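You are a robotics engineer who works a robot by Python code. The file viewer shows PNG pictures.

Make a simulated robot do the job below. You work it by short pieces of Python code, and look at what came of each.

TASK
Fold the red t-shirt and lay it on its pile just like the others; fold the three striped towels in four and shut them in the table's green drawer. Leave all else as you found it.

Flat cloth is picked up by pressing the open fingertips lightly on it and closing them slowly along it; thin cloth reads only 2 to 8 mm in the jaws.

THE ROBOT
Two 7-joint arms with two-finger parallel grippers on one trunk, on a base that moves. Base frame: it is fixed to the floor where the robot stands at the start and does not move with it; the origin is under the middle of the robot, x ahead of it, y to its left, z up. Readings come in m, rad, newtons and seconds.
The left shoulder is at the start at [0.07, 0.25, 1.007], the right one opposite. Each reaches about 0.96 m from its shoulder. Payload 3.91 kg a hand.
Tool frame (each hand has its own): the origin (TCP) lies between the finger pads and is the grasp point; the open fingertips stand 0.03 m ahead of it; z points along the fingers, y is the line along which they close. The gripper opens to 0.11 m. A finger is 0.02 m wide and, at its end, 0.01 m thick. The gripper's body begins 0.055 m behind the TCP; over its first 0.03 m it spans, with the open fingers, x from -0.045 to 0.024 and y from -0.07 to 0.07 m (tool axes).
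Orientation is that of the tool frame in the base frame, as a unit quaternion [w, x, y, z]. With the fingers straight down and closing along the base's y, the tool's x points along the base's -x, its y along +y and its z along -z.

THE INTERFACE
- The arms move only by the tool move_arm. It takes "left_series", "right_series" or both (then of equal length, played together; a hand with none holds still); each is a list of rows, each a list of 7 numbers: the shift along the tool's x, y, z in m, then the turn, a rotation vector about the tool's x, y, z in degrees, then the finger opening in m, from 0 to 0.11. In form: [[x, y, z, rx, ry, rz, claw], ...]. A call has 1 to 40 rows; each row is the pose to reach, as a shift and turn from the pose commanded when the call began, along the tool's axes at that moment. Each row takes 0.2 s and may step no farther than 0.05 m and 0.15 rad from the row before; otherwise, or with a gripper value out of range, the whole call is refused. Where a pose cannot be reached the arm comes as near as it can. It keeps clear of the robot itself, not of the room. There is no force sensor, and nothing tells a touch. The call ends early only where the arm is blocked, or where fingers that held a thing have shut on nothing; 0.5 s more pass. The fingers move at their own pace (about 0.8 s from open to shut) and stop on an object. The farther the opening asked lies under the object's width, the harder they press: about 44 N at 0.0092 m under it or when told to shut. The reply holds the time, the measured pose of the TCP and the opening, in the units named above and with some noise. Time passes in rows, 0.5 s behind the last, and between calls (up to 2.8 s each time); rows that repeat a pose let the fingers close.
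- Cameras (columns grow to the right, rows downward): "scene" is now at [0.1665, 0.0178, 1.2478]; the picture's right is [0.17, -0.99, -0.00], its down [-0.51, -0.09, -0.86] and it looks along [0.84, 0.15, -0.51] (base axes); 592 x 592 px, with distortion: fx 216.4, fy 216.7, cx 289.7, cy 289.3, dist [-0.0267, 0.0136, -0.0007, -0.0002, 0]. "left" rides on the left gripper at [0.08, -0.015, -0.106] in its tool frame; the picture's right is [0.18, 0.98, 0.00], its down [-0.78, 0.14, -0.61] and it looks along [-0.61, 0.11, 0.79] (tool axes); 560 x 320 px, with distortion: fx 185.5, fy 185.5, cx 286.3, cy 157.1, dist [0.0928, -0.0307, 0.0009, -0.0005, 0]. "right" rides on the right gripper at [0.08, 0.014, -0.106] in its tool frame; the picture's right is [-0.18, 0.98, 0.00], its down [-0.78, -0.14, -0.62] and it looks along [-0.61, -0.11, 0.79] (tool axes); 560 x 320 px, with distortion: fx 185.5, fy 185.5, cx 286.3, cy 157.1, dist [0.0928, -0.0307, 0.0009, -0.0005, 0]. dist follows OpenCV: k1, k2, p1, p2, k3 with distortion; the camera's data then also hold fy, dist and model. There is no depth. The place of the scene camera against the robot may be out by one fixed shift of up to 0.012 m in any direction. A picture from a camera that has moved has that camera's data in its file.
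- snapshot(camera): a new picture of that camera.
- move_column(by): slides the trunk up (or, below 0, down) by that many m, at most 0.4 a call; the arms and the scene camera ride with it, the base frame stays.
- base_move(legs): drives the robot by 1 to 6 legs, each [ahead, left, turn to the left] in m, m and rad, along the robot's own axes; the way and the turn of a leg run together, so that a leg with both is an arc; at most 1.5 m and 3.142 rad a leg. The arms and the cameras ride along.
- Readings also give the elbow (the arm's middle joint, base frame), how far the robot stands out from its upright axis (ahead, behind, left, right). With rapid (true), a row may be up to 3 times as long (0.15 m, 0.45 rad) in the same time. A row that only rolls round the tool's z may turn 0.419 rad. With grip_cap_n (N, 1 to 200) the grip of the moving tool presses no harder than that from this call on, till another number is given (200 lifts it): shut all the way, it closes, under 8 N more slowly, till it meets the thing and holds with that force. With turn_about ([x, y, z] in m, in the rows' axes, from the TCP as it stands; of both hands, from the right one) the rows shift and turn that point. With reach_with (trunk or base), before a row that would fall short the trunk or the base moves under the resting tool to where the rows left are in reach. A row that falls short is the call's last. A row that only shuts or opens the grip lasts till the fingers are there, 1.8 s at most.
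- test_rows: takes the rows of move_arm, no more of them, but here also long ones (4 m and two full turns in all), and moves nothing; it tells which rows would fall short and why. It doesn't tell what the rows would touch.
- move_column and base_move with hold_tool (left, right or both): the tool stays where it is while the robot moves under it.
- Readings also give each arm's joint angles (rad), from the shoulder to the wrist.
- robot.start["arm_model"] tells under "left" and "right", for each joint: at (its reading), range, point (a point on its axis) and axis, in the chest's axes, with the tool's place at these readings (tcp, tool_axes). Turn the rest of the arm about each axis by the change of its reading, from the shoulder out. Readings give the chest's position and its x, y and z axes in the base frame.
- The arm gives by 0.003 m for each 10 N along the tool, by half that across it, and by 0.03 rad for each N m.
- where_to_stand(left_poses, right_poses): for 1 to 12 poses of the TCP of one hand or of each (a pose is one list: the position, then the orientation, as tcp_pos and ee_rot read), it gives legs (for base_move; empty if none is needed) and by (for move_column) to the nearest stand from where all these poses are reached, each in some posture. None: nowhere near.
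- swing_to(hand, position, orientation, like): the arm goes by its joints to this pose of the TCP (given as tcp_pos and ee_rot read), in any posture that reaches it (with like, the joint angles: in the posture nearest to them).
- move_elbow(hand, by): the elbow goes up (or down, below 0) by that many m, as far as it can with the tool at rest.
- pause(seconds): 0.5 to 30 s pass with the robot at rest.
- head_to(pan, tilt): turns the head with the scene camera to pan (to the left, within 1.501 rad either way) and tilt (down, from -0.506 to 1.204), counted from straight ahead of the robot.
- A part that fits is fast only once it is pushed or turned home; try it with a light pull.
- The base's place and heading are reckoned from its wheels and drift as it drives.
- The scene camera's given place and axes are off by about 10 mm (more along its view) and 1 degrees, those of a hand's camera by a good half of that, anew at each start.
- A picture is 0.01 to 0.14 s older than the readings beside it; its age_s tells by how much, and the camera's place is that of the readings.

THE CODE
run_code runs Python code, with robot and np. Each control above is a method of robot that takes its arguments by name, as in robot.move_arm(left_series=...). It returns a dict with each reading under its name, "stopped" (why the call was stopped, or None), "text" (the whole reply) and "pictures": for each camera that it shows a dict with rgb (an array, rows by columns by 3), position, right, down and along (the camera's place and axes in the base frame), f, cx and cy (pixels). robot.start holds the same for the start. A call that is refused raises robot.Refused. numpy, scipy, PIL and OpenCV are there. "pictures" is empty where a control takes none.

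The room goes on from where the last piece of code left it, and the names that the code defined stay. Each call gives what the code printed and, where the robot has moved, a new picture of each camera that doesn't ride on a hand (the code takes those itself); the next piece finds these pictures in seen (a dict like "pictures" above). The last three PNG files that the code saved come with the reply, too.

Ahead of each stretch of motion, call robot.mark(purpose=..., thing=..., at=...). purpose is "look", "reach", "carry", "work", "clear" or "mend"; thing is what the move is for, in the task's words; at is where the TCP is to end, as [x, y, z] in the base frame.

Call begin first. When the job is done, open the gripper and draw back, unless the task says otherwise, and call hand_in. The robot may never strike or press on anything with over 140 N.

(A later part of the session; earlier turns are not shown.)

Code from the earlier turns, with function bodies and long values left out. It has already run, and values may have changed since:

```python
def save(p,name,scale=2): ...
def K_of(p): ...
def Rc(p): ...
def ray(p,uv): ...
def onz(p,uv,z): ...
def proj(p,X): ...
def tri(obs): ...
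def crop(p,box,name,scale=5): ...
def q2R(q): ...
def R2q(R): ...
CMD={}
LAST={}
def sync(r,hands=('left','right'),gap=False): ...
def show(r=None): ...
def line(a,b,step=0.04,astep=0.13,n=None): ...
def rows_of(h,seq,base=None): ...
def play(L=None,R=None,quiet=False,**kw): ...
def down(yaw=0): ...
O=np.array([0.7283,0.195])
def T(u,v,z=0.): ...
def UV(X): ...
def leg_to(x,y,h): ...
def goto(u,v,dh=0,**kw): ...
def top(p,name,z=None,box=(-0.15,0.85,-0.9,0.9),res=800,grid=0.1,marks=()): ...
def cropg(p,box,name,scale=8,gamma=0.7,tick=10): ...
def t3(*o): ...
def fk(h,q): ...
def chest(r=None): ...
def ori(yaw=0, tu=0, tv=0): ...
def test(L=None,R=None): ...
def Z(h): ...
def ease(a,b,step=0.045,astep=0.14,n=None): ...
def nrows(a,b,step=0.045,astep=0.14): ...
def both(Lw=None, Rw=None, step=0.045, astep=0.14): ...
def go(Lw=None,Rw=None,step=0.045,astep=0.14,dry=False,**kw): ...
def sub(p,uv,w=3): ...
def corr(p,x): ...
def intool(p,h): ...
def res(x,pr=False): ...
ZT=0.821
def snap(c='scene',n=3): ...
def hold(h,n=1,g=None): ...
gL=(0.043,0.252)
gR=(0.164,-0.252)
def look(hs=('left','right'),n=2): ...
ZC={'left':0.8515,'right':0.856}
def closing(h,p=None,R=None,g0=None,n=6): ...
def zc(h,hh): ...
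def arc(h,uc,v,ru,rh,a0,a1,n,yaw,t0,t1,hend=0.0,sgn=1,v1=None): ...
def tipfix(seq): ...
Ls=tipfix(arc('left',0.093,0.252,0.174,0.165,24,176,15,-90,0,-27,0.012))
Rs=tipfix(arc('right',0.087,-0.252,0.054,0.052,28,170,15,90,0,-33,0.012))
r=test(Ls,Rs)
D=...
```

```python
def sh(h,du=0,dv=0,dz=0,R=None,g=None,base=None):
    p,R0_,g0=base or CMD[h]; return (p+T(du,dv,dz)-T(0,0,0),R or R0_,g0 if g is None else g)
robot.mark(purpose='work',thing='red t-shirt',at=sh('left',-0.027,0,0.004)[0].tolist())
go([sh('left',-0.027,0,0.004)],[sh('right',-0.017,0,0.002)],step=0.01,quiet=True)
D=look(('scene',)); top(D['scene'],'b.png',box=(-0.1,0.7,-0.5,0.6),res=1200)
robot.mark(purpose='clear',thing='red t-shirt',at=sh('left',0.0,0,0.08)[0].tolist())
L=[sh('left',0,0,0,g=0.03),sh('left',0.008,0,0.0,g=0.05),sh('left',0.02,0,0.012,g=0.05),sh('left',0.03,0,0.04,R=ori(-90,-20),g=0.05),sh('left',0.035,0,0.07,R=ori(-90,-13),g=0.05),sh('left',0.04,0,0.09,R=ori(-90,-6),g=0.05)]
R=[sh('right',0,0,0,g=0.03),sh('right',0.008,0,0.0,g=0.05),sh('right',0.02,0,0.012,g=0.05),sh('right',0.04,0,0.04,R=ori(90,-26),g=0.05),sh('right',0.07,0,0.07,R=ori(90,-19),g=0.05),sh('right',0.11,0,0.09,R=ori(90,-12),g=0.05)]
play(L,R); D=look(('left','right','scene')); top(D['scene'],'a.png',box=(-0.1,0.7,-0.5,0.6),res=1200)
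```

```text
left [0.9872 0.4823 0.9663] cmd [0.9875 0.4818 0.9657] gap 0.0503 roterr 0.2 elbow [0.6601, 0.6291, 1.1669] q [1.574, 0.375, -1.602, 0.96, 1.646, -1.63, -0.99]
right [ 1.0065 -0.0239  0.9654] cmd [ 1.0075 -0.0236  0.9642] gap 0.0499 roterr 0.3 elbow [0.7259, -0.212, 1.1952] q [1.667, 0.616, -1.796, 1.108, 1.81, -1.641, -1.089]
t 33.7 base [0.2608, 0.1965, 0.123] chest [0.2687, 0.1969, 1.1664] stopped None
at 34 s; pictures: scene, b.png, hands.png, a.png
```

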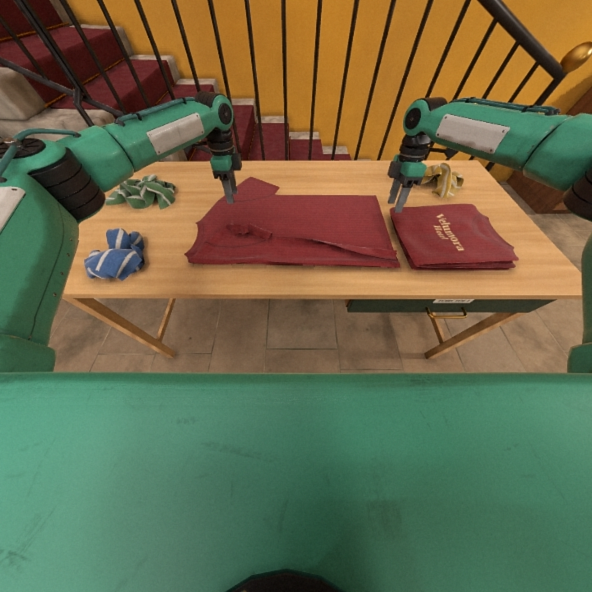

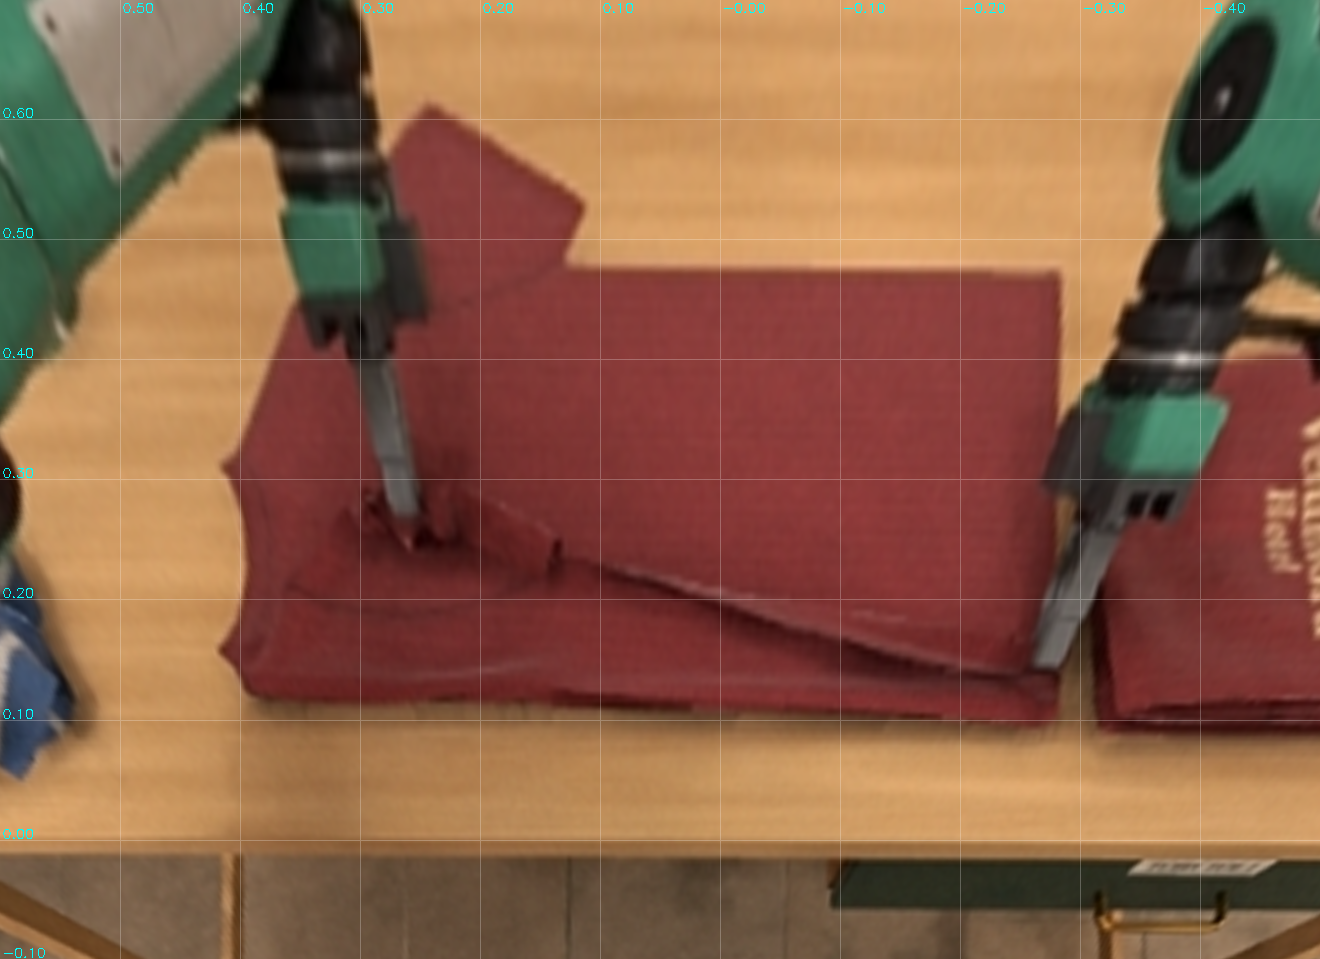

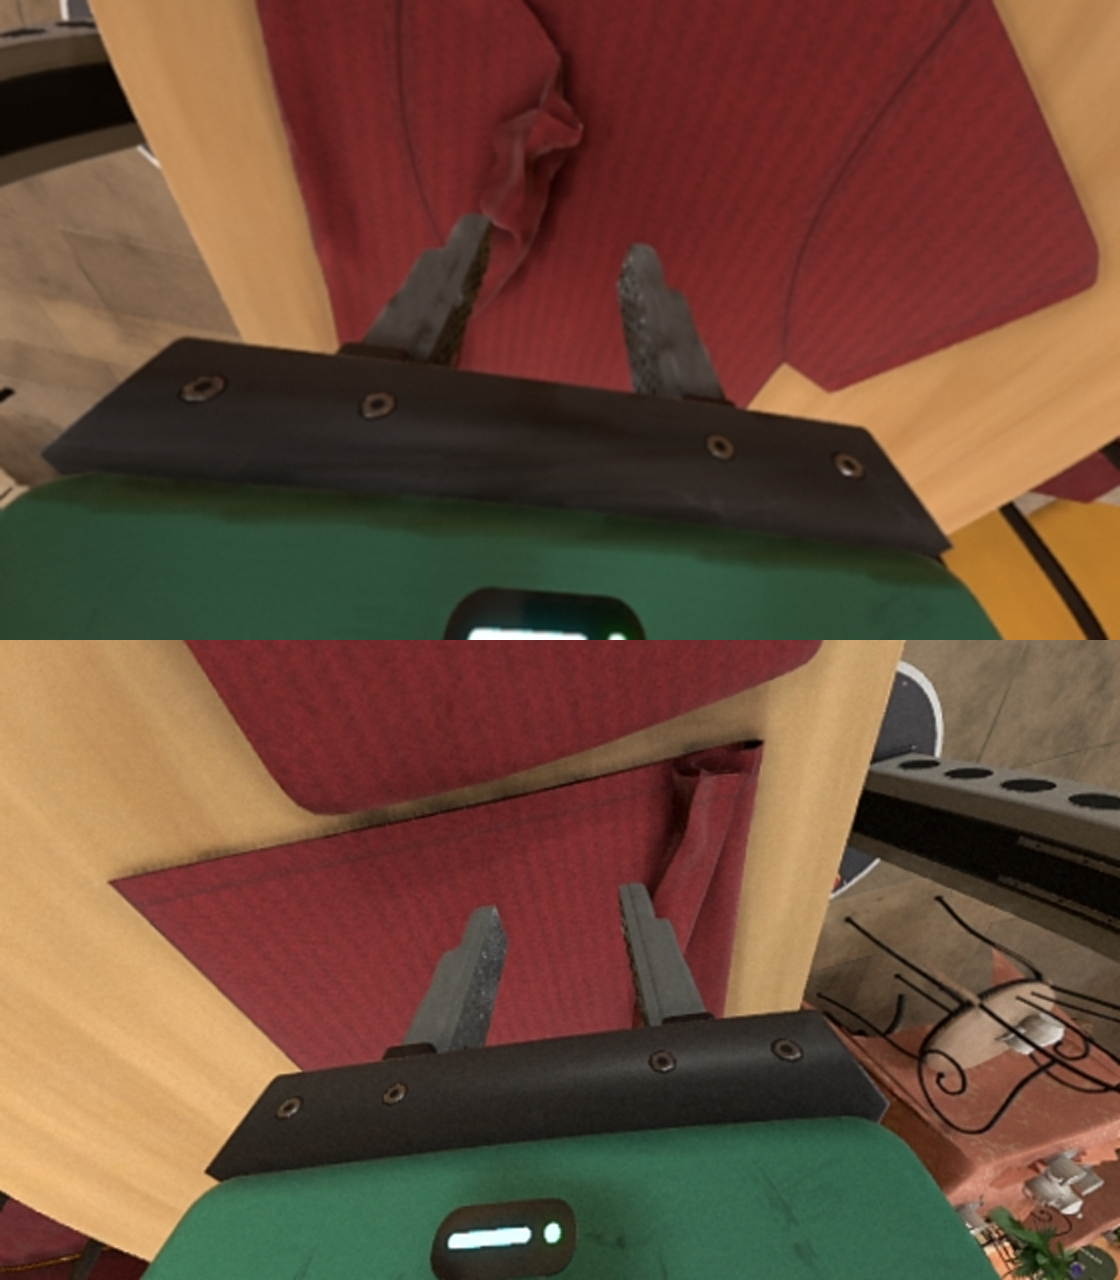

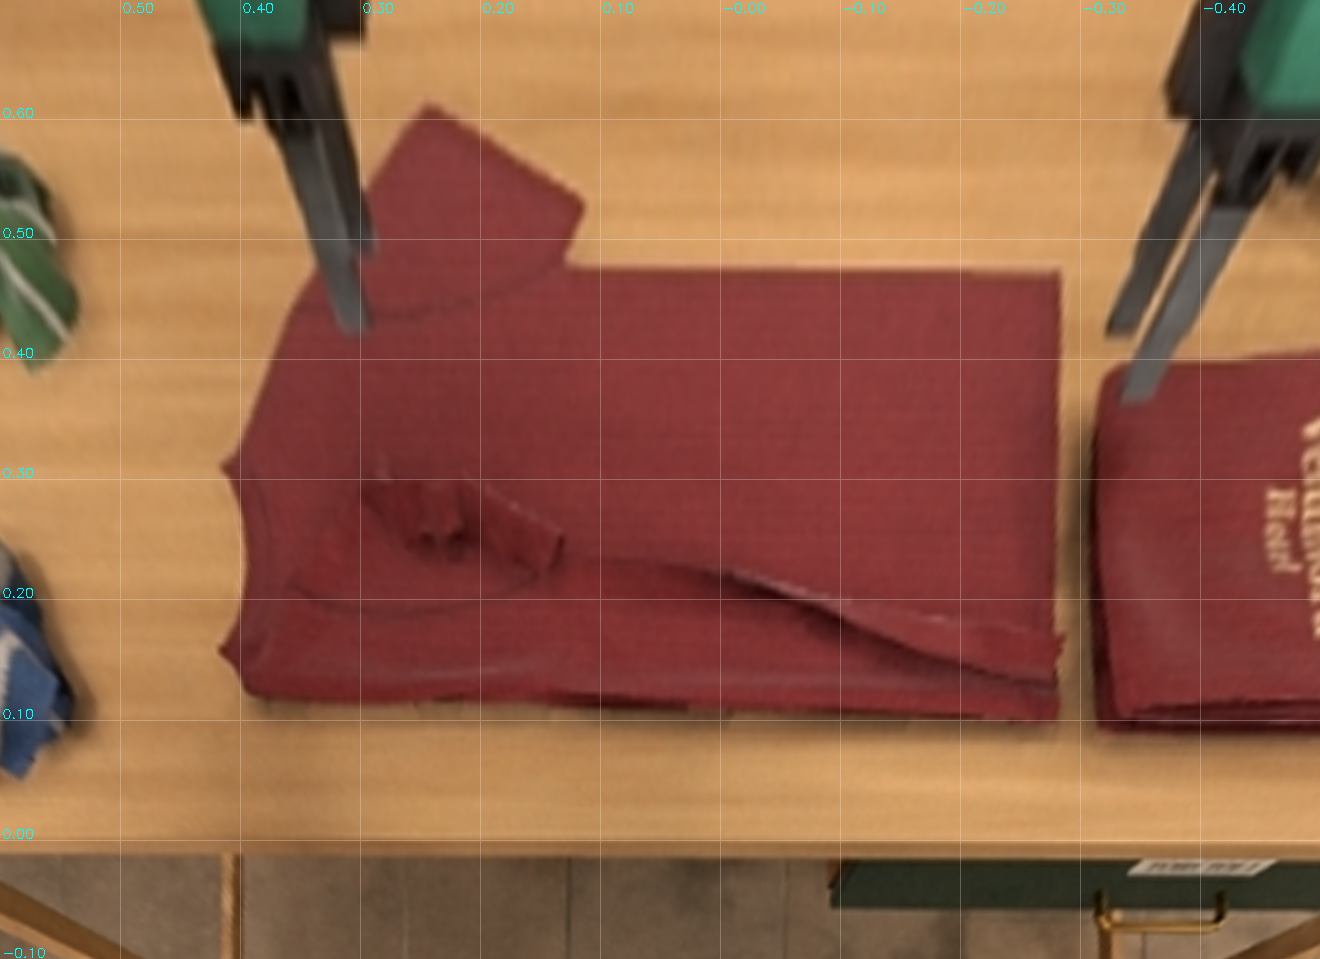

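```python
robot.mark(purpose='work',thing='red t-shirt',at=T(0.355,0.21,zc('left',0.006)).tolist())
WL=[(T(0.21,0.215,zc('left',0.05)),ori(-15),0.07),(T(0.195,0.215,zc('left',0.007)),ori(0),0.07),(T(0.355,0.205,zc('left',0.006)),ori(0),0.07),(T(0.365,0.205,zc('left',0.06)),ori(-15,10),0.07)]
WR=[(T(0.115,-0.222,zc('right',0.05)),ori(15),0.07),(T(0.108,-0.222,zc('right',0.009)),ori(0),0.07),(T(0.235,-0.222,zc('right',0.005)),ori(0),0.07),(T(0.26,-0.222,zc('right',0.06)),ori(15),0.07)]
r=go(WL,WR,step=[0.045,0.025,0.022,0.04],dry=True)
if 'every row' in r['text']:
    go(WL,WR,step=[0.045,0.025,0.022,0.04])
    D=look(('left','right','scene')); top(D['scene'],'a.png',box=(-0.1,0.7,-0.5,0.6),res=1200)
```

```text
every row is in reach
left [1.0643 0.4446 0.9129] cmd [1.0646 0.4442 0.9115] gap 0.0703 roterr 0.2 elbow [0.682, 0.572, 1.1418] q [1.51, 0.22, -1.642, 0.768, 1.494, -1.318, 0.302]
right [1.0135 0.0071 0.917 ] cmd [1.0141 0.0074 0.916 ] gap 0.0699 roterr 0.0 elbow [0.723, -0.22, 1.183] q [1.634, 0.637, -1.838, 1.255, 1.688, -1.365, 0.342]
t 39.3 base [0.2608, 0.1965, 0.123] chest [0.2688, 0.1967, 1.1665] stopped None
at 39 s; pictures: scene, hands.png, a.png
```

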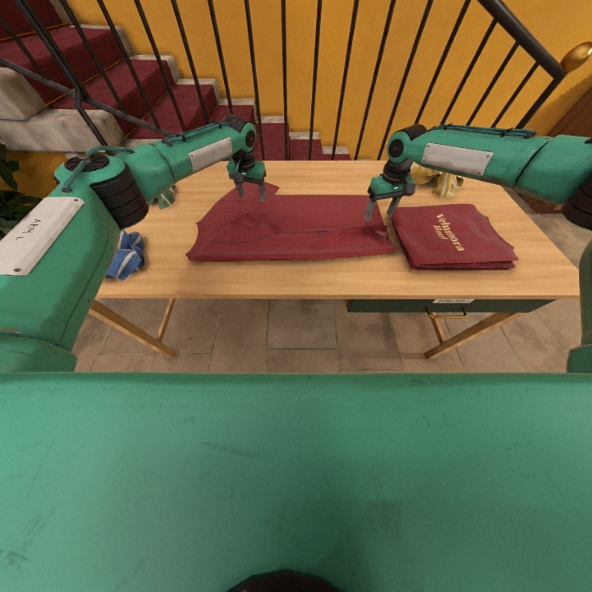

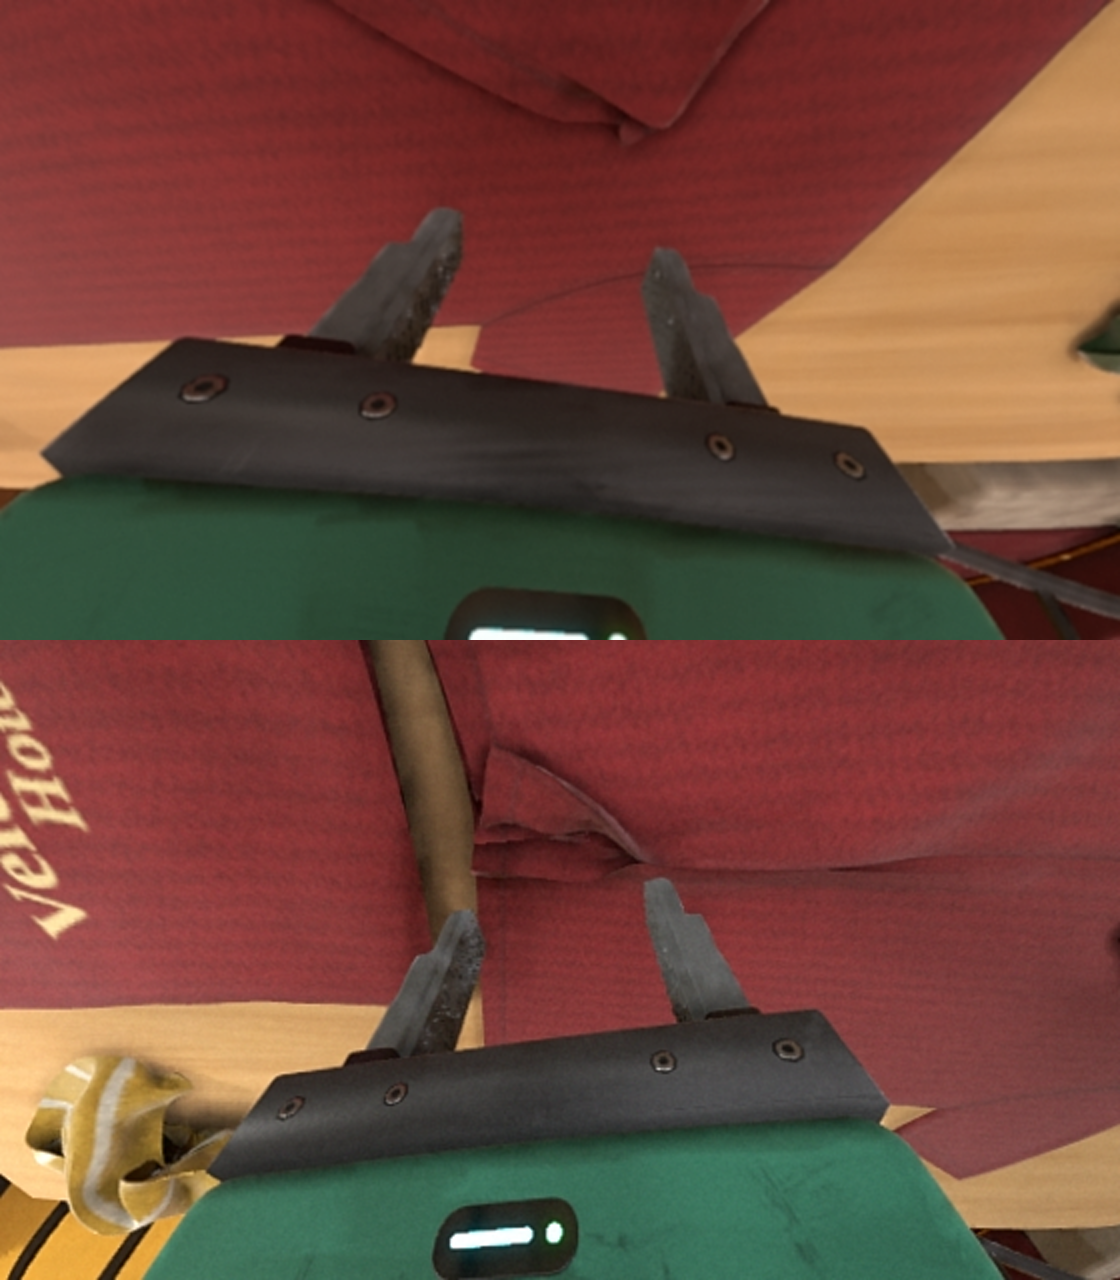

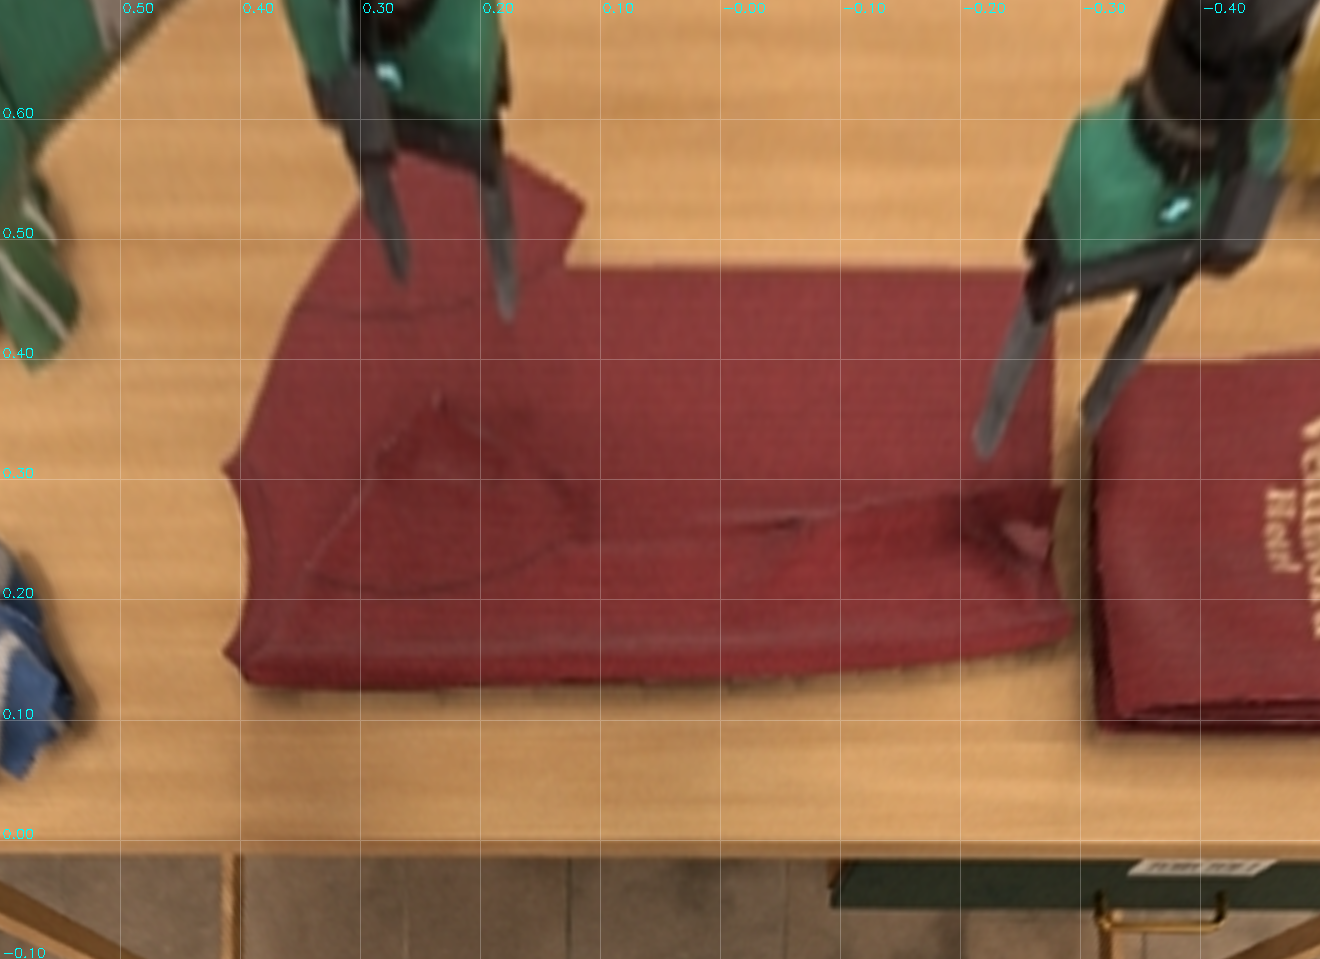

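```python
D=look(('left','right','scene'),4)
cropg(D['right'],(200,20,380,150),'a.png',7,gamma=0.6)
cropg(D['scene'],(345,205,410,270),'b.png',14,gamma=0.6)
top(D['right'],'c.png',z=ZT+0.008,box=(0.1,0.4,-0.35,-0.05),res=3000,grid=0.02)
print(UV(onz(D['left'],[(315,71),(333,63)],ZT+0.007)))
```

```text
[[0.3557 0.2383 0.828 ]
 [0.3505 0.2531 0.828 ]]
at 39 s; pictures: a.png, b.png, c.png
```

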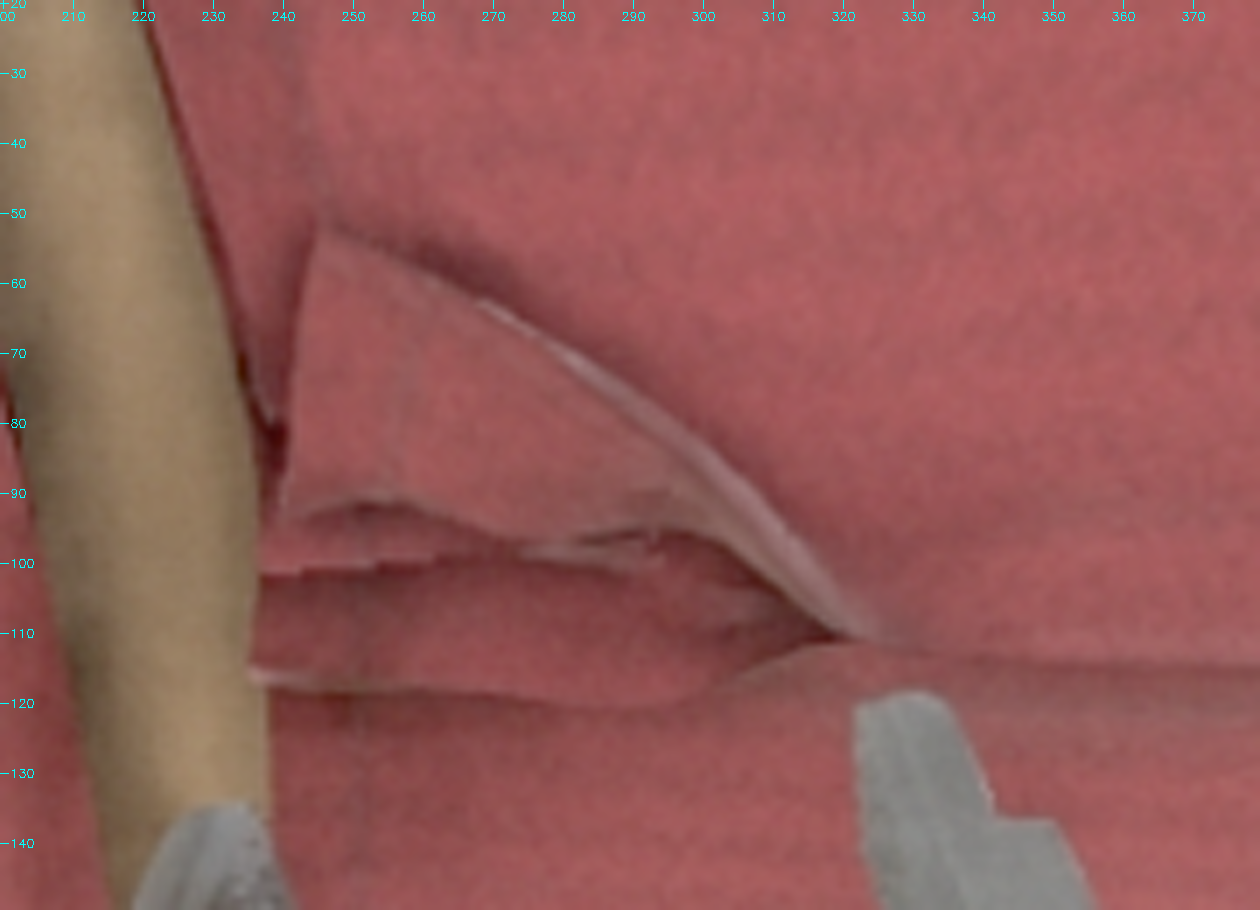

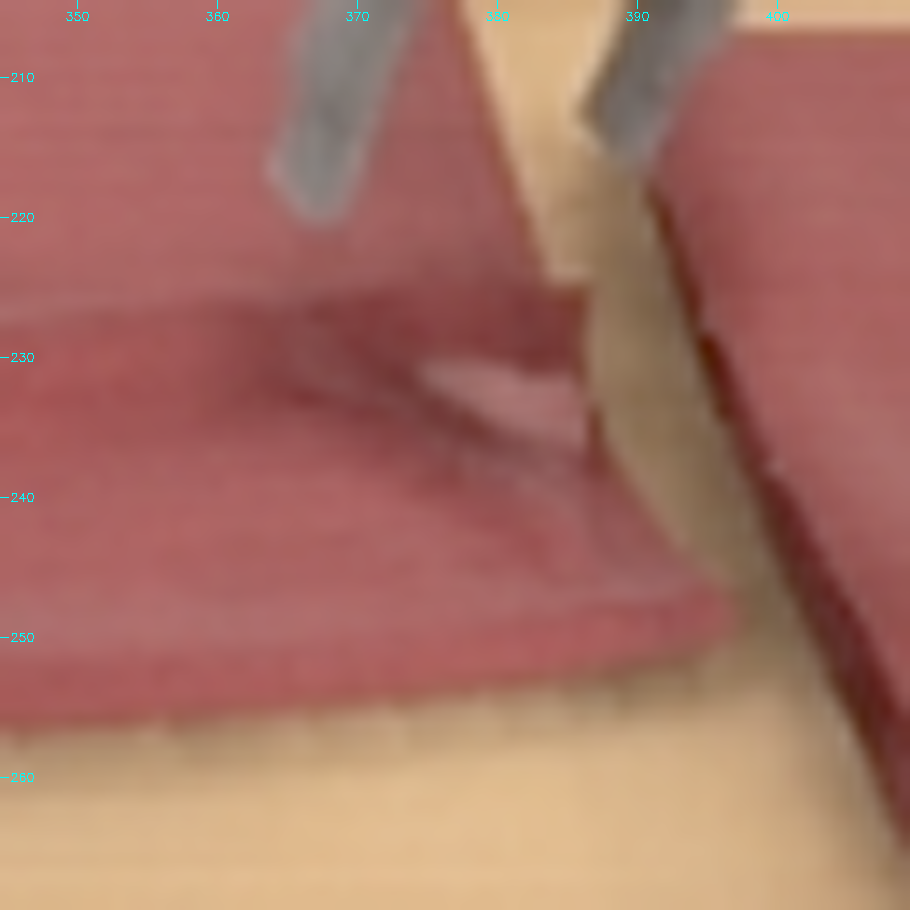

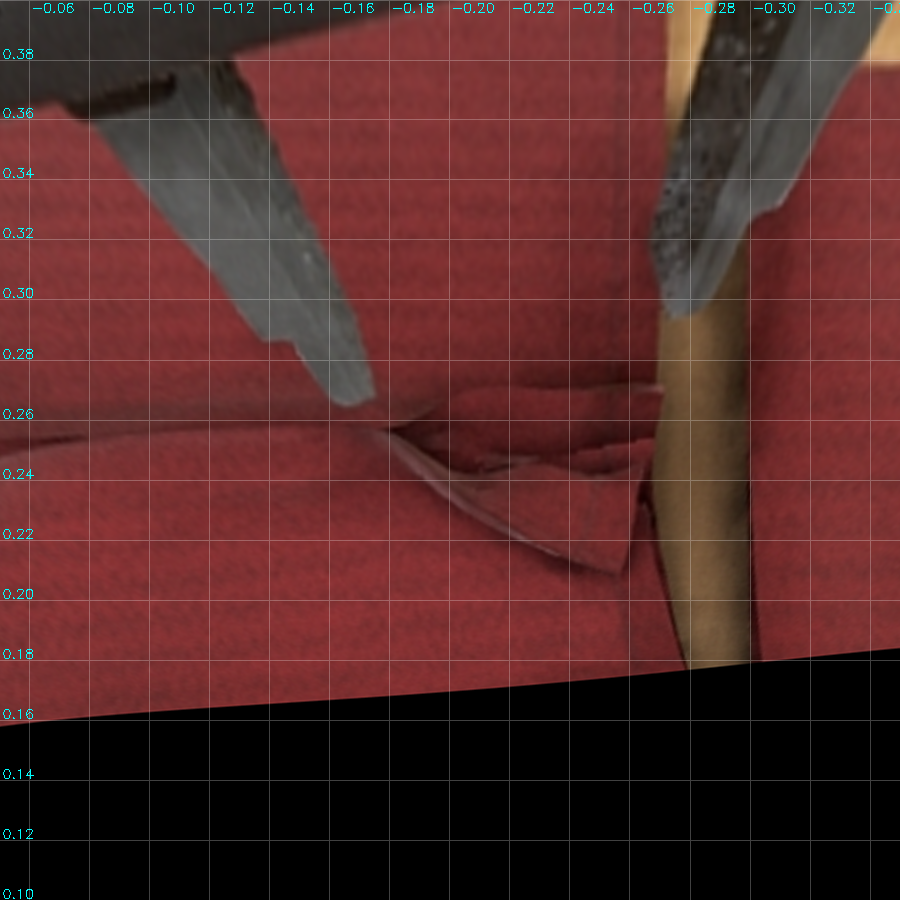

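```python
t3((D['right'],(245,52.5)),(D['scene'],(386,237)))
t3((D['right'],(235,116)),(D['scene'],(386,225)))
t3((D['right'],(239.5,93)),(D['scene'],(386,231)))
D5=D
robot.mark(purpose='mend',thing='red t-shirt',at=T(0.333,0.243,zc('left',0.003)).tolist())
WL=[(T(0.333,0.243,zc('left',0.035)),ori(-90),0.035)]
WR=[(T(0.22,-0.245,zc('right',0.045)),ori(90),0.03)]
r=go(WL,WR,dry=True)
if 'every row' in r['text']:
    go(WL,WR); D=look(('left','right','scene'))
```

```text
[ 0.206  -0.2539  0.8457] [array([0., 0.]), array([0., 0.])]
[ 0.2609 -0.2663  0.8486] [array([0.2, 0.2]), array([0.1, 0. ])]
[ 0.24   -0.2628  0.8412] [array([-0.9, -0.6]), array([-0.3, -0.1])]
every row is in reach
left [1.028  0.4784 0.8874] cmd [1.0281 0.4779 0.8865] gap 0.0354 roterr 0.1 elbow [0.6728, 0.5931, 1.1269] q [1.471, 0.276, -1.621, 0.771, 1.559, -1.443, -1.077]
right [ 0.976  -0.0209  0.9017] cmd [ 0.9773 -0.0204  0.901 ] gap 0.0299 roterr 0.2 elbow [0.7, -0.261, 1.1729] q [1.607, 0.756, -1.819, 1.421, 1.623, -1.353, -0.913]
t 42.0 base [0.2608, 0.1965, 0.123] chest [0.2689, 0.1965, 1.1671] stopped None
at 42 s; pictures: scene, hands.png
```

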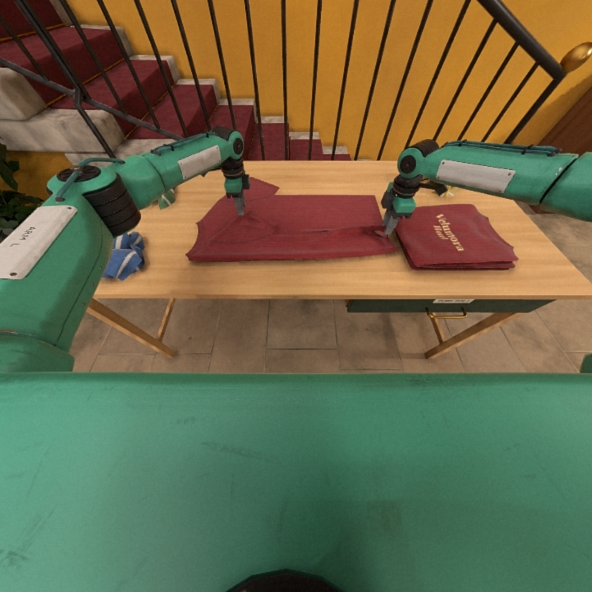

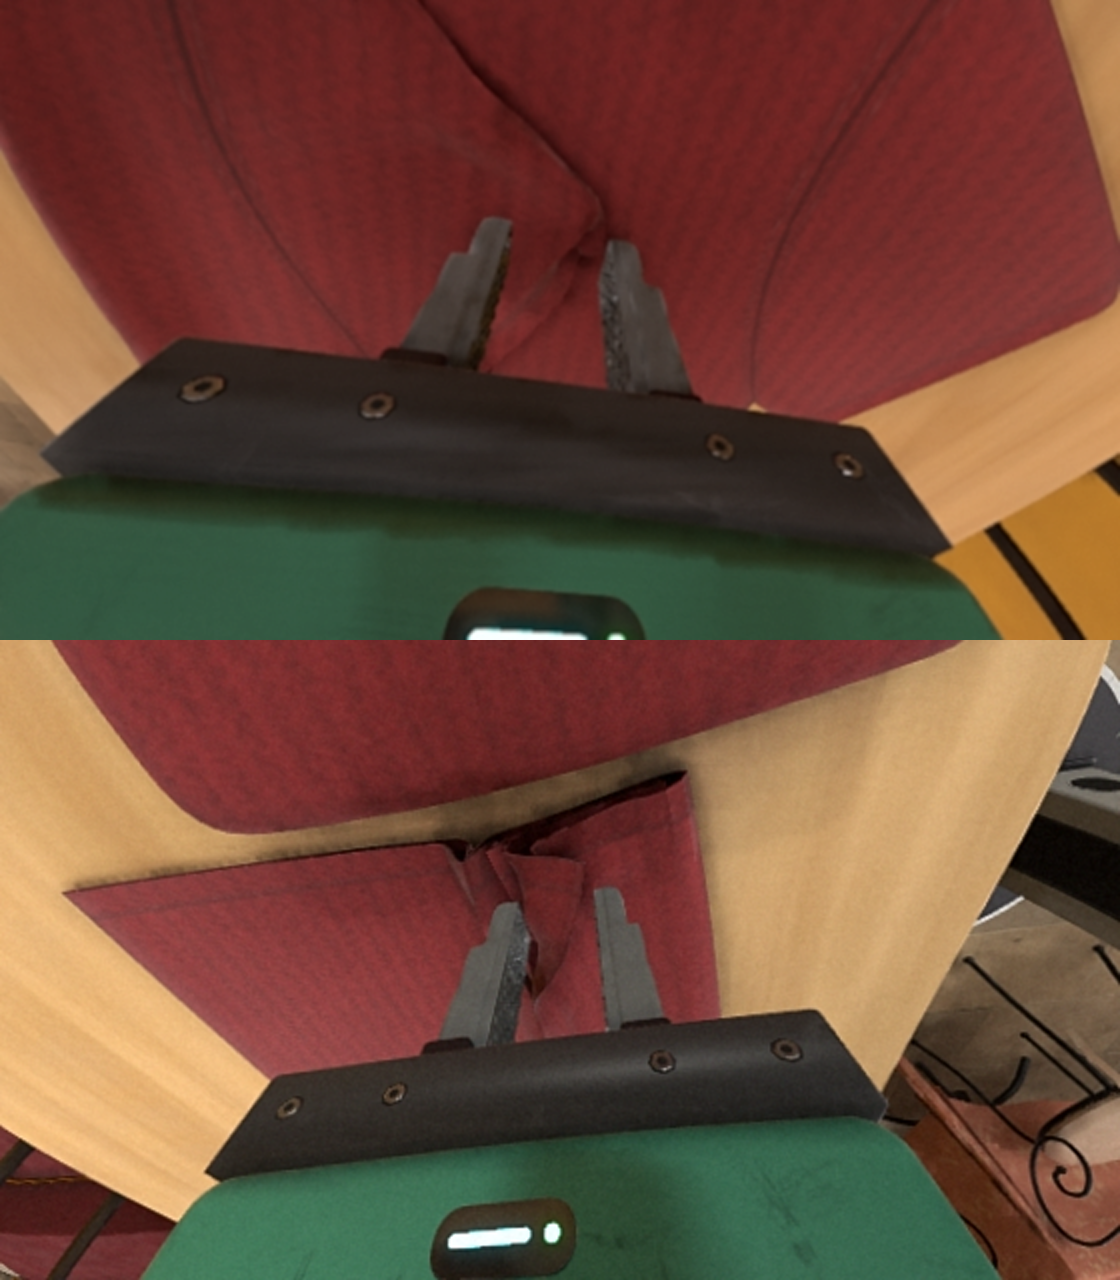

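```python
cropg(D['right'],(200,60,360,200),'a.png',7,gamma=0.6)
t3((D5['right'],(245,52.5)),(D['right'],(292,110.5)))
t3((D5['right'],(239.5,93)),(D['right'],(254,106)))
t3((D5['left'],(333,63)),(D['left'],(300,100)))
t3((D5['left'],(315,71)),(D['left'],(303,122)))
print(UV(onz(D['right'],[(342,65),(32,126)],ZT+0.003)))
```

```text
[ 0.2058 -0.2545  0.843 ] [array([-0.2, -0.9]), array([-0.6,  0.3])]
[ 0.2404 -0.2627  0.8383] [array([-0.2, -1.2]), array([-1. ,  0.5])]
[0.3507 0.2542 0.8249] [array([ 0.7, -1.4]), array([1. , 0.9])]
[0.3556 0.2378 0.8299] [array([-0.3,  0.9]), array([-0.6, -0.5])]
[[ 0.1567 -0.2794  0.824 ]
 [ 0.4697 -0.2737  0.824 ]]
at 42 s; pictures: a.png
```

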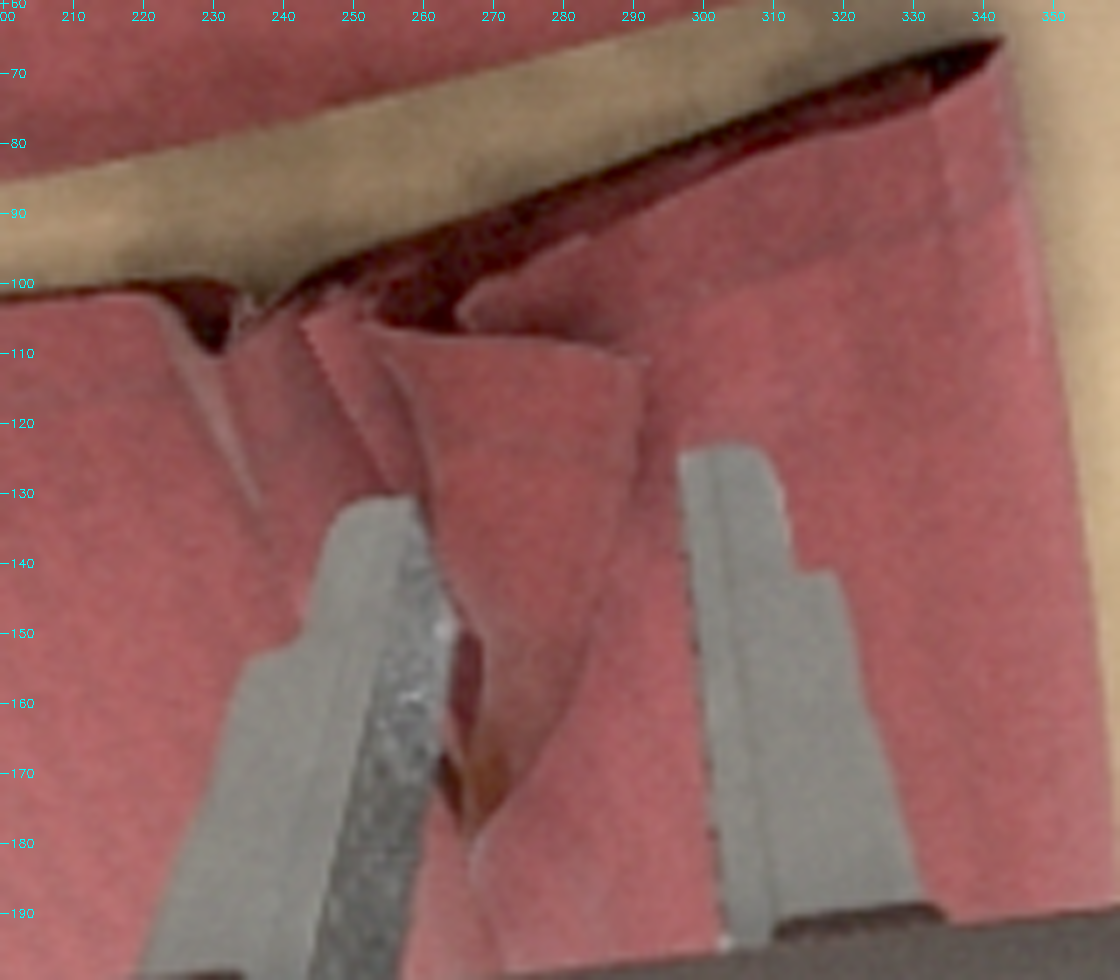

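```python
ZOFF={'left':0.0,'right':0.003}   # told height minus true height, from the touch
def tip(h,u,v,z,R,g,y=0.0,x=0.0):
    # TCP pose that puts the fingertip point (x,y,0.03 in the tool) at table point u,v,z
    return (T(u,v,z+ZOFF[h])-R.apply([x,y,0.03]),R,g)
Rr=ori(90,25); ysgn=np.sign(UV(O.tolist()+[0]+Rr.apply([0,1,0]))[0]) if False else np.sign(Rr.apply([0,1,0])@(T(1,0)-T(0,0)))
print(ysgn)
near=lambda g:-ysgn*g/2
a=tip('right',0.192,-0.248,0.862,Rr,0.045,near(0.045)); b=tip('right',0.192,-0.248,0.837,Rr,0.045,near(0.045))
L,R=both([(T(0.326,0.244,zc('left',0.015)),ori(-90),0.035),(T(0.326,0.244,zc('left',0.002)),ori(-90),0.035)],[a,b],step=[0.03,0.01])
gs=np.linspace(0.045,0,7)[1:]
R+=[tip('right',0.192+0.04*(1-g/0.045),-0.248,0.837,Rr,g,near(g)) for g in gs]; R+=[R[-1]]
L+=closing('left',L[-1][0],L[-1][1],0.035)
robot.mark(purpose='mend',thing='red t-shirt',at=L[-1][0].tolist())
play(L,R); D=look(('left','right','scene'))
```

```text
-1.0
left [1.0204 0.4784 0.8556] cmd [1.0211 0.478  0.8535] gap 0.002 roterr 0.2 elbow [0.6701, 0.596, 1.1109] q [1.426, 0.286, -1.623, 0.794, 1.532, -1.403, -1.059]
right [ 0.9766 -0.0242  0.8678] cmd [ 0.977  -0.0235  0.8672] gap 0.002 roterr 0.1 elbow [0.666, -0.3049, 1.1561] q [1.546, 0.894, -1.862, 1.688, 1.14, -0.986, -0.597]
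t 44.9 base [0.2608, 0.1965, 0.123] chest [0.2685, 0.1963, 1.1676] stopped None
at 45 s; pictures: scene, hands.png
```

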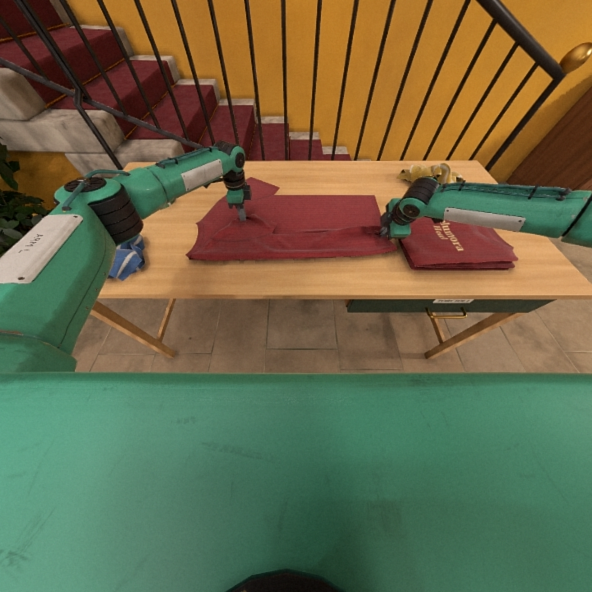

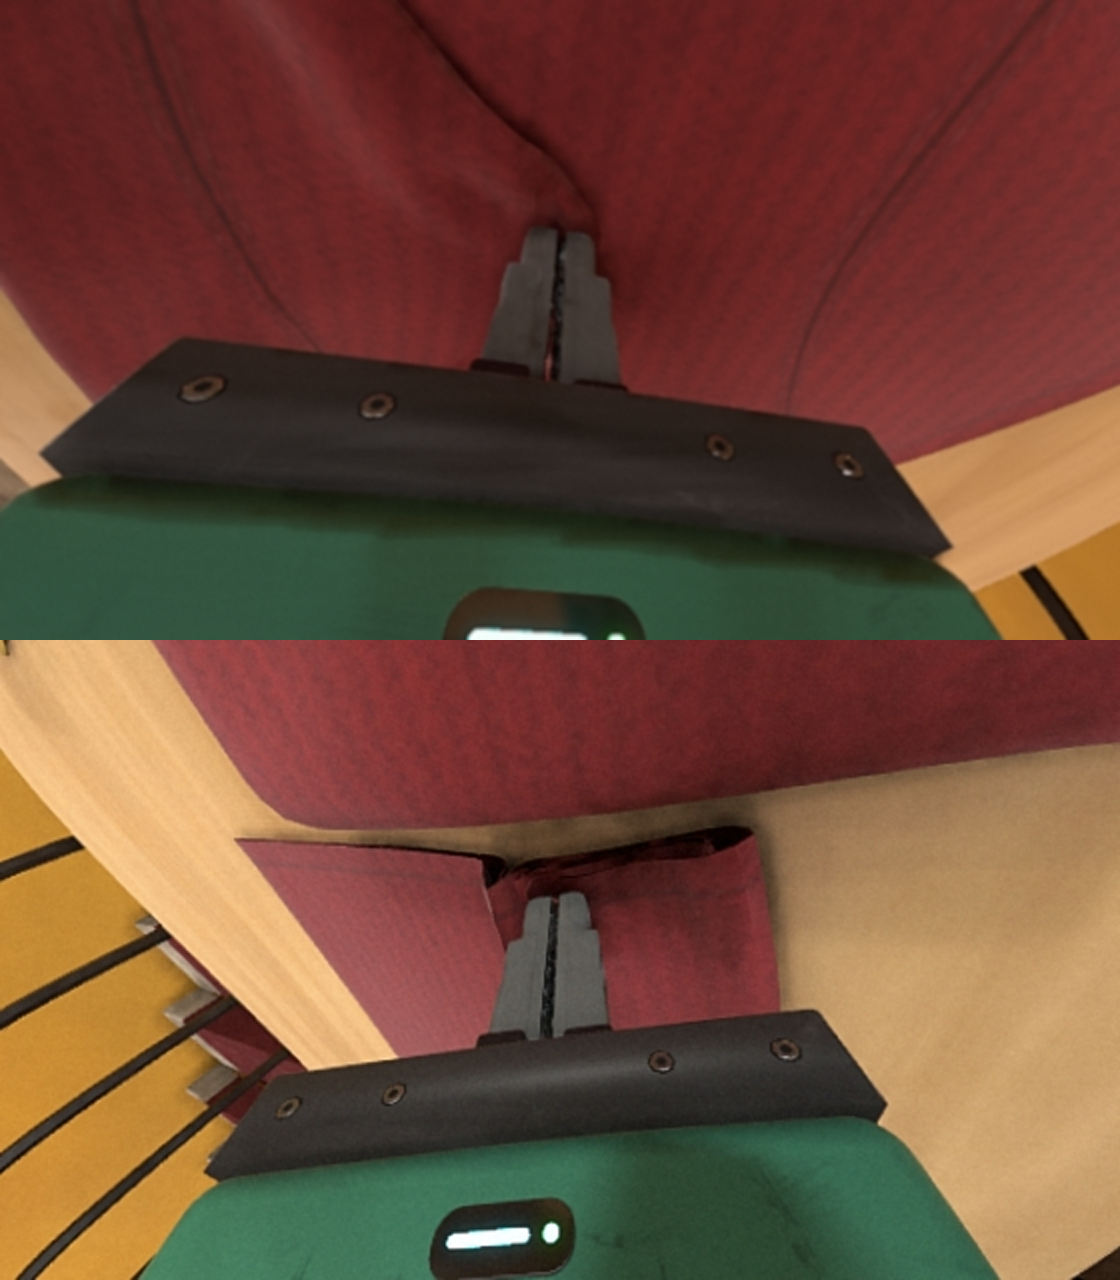

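```python
robot.mark(purpose='mend',thing='red t-shirt',at=T(0.05,0.248,zc('left',0.185)).tolist())
WL=[tip('left',0.29,0.245,ZT+0.07,ori(-90),0),tip('left',0.19,0.246,ZT+0.15,ori(-90),0),tip('left',0.11,0.248,ZT+0.185,ori(-90),0),tip('left',0.045,0.25,ZT+0.18,ori(-90),0)]
WR=[tip('right',0.21,-0.25,ZT+0.045,ori(90,25),0),tip('right',0.15,-0.252,ZT+0.085,ori(90,20),0),tip('right',0.09,-0.253,ZT+0.085,ori(90,20),0),tip('right',0.03,-0.255,ZT+0.06,ori(90,20),0)]
go(WL,WR,step=0.035); D=look(('left','right','scene')); top(D['scene'],'a.png',box=(-0.1,0.7,-0.5,0.6),res=1200)
```

```text
left [0.7404 0.449  1.0324] cmd [0.7415 0.4487 1.031 ] gap 0.002 roterr 0.4 elbow [0.5462, 0.7671, 1.2027] q [1.695, 0.822, -1.562, 2.033, 1.688, -1.616, -0.356]
right [ 0.7786 -0.0551  0.9123] cmd [ 0.7799 -0.0555  0.9122] gap 0.002 roterr 0.2 elbow [0.5589, -0.393, 1.1721] q [1.648, 1.241, -1.901, 2.295, 1.082, -1.204, -0.405]
t 48.4 base [0.2608, 0.1965, 0.123] chest [0.2669, 0.1964, 1.1674] stopped None
at 49 s; pictures: scene, hands.png, a.png
```

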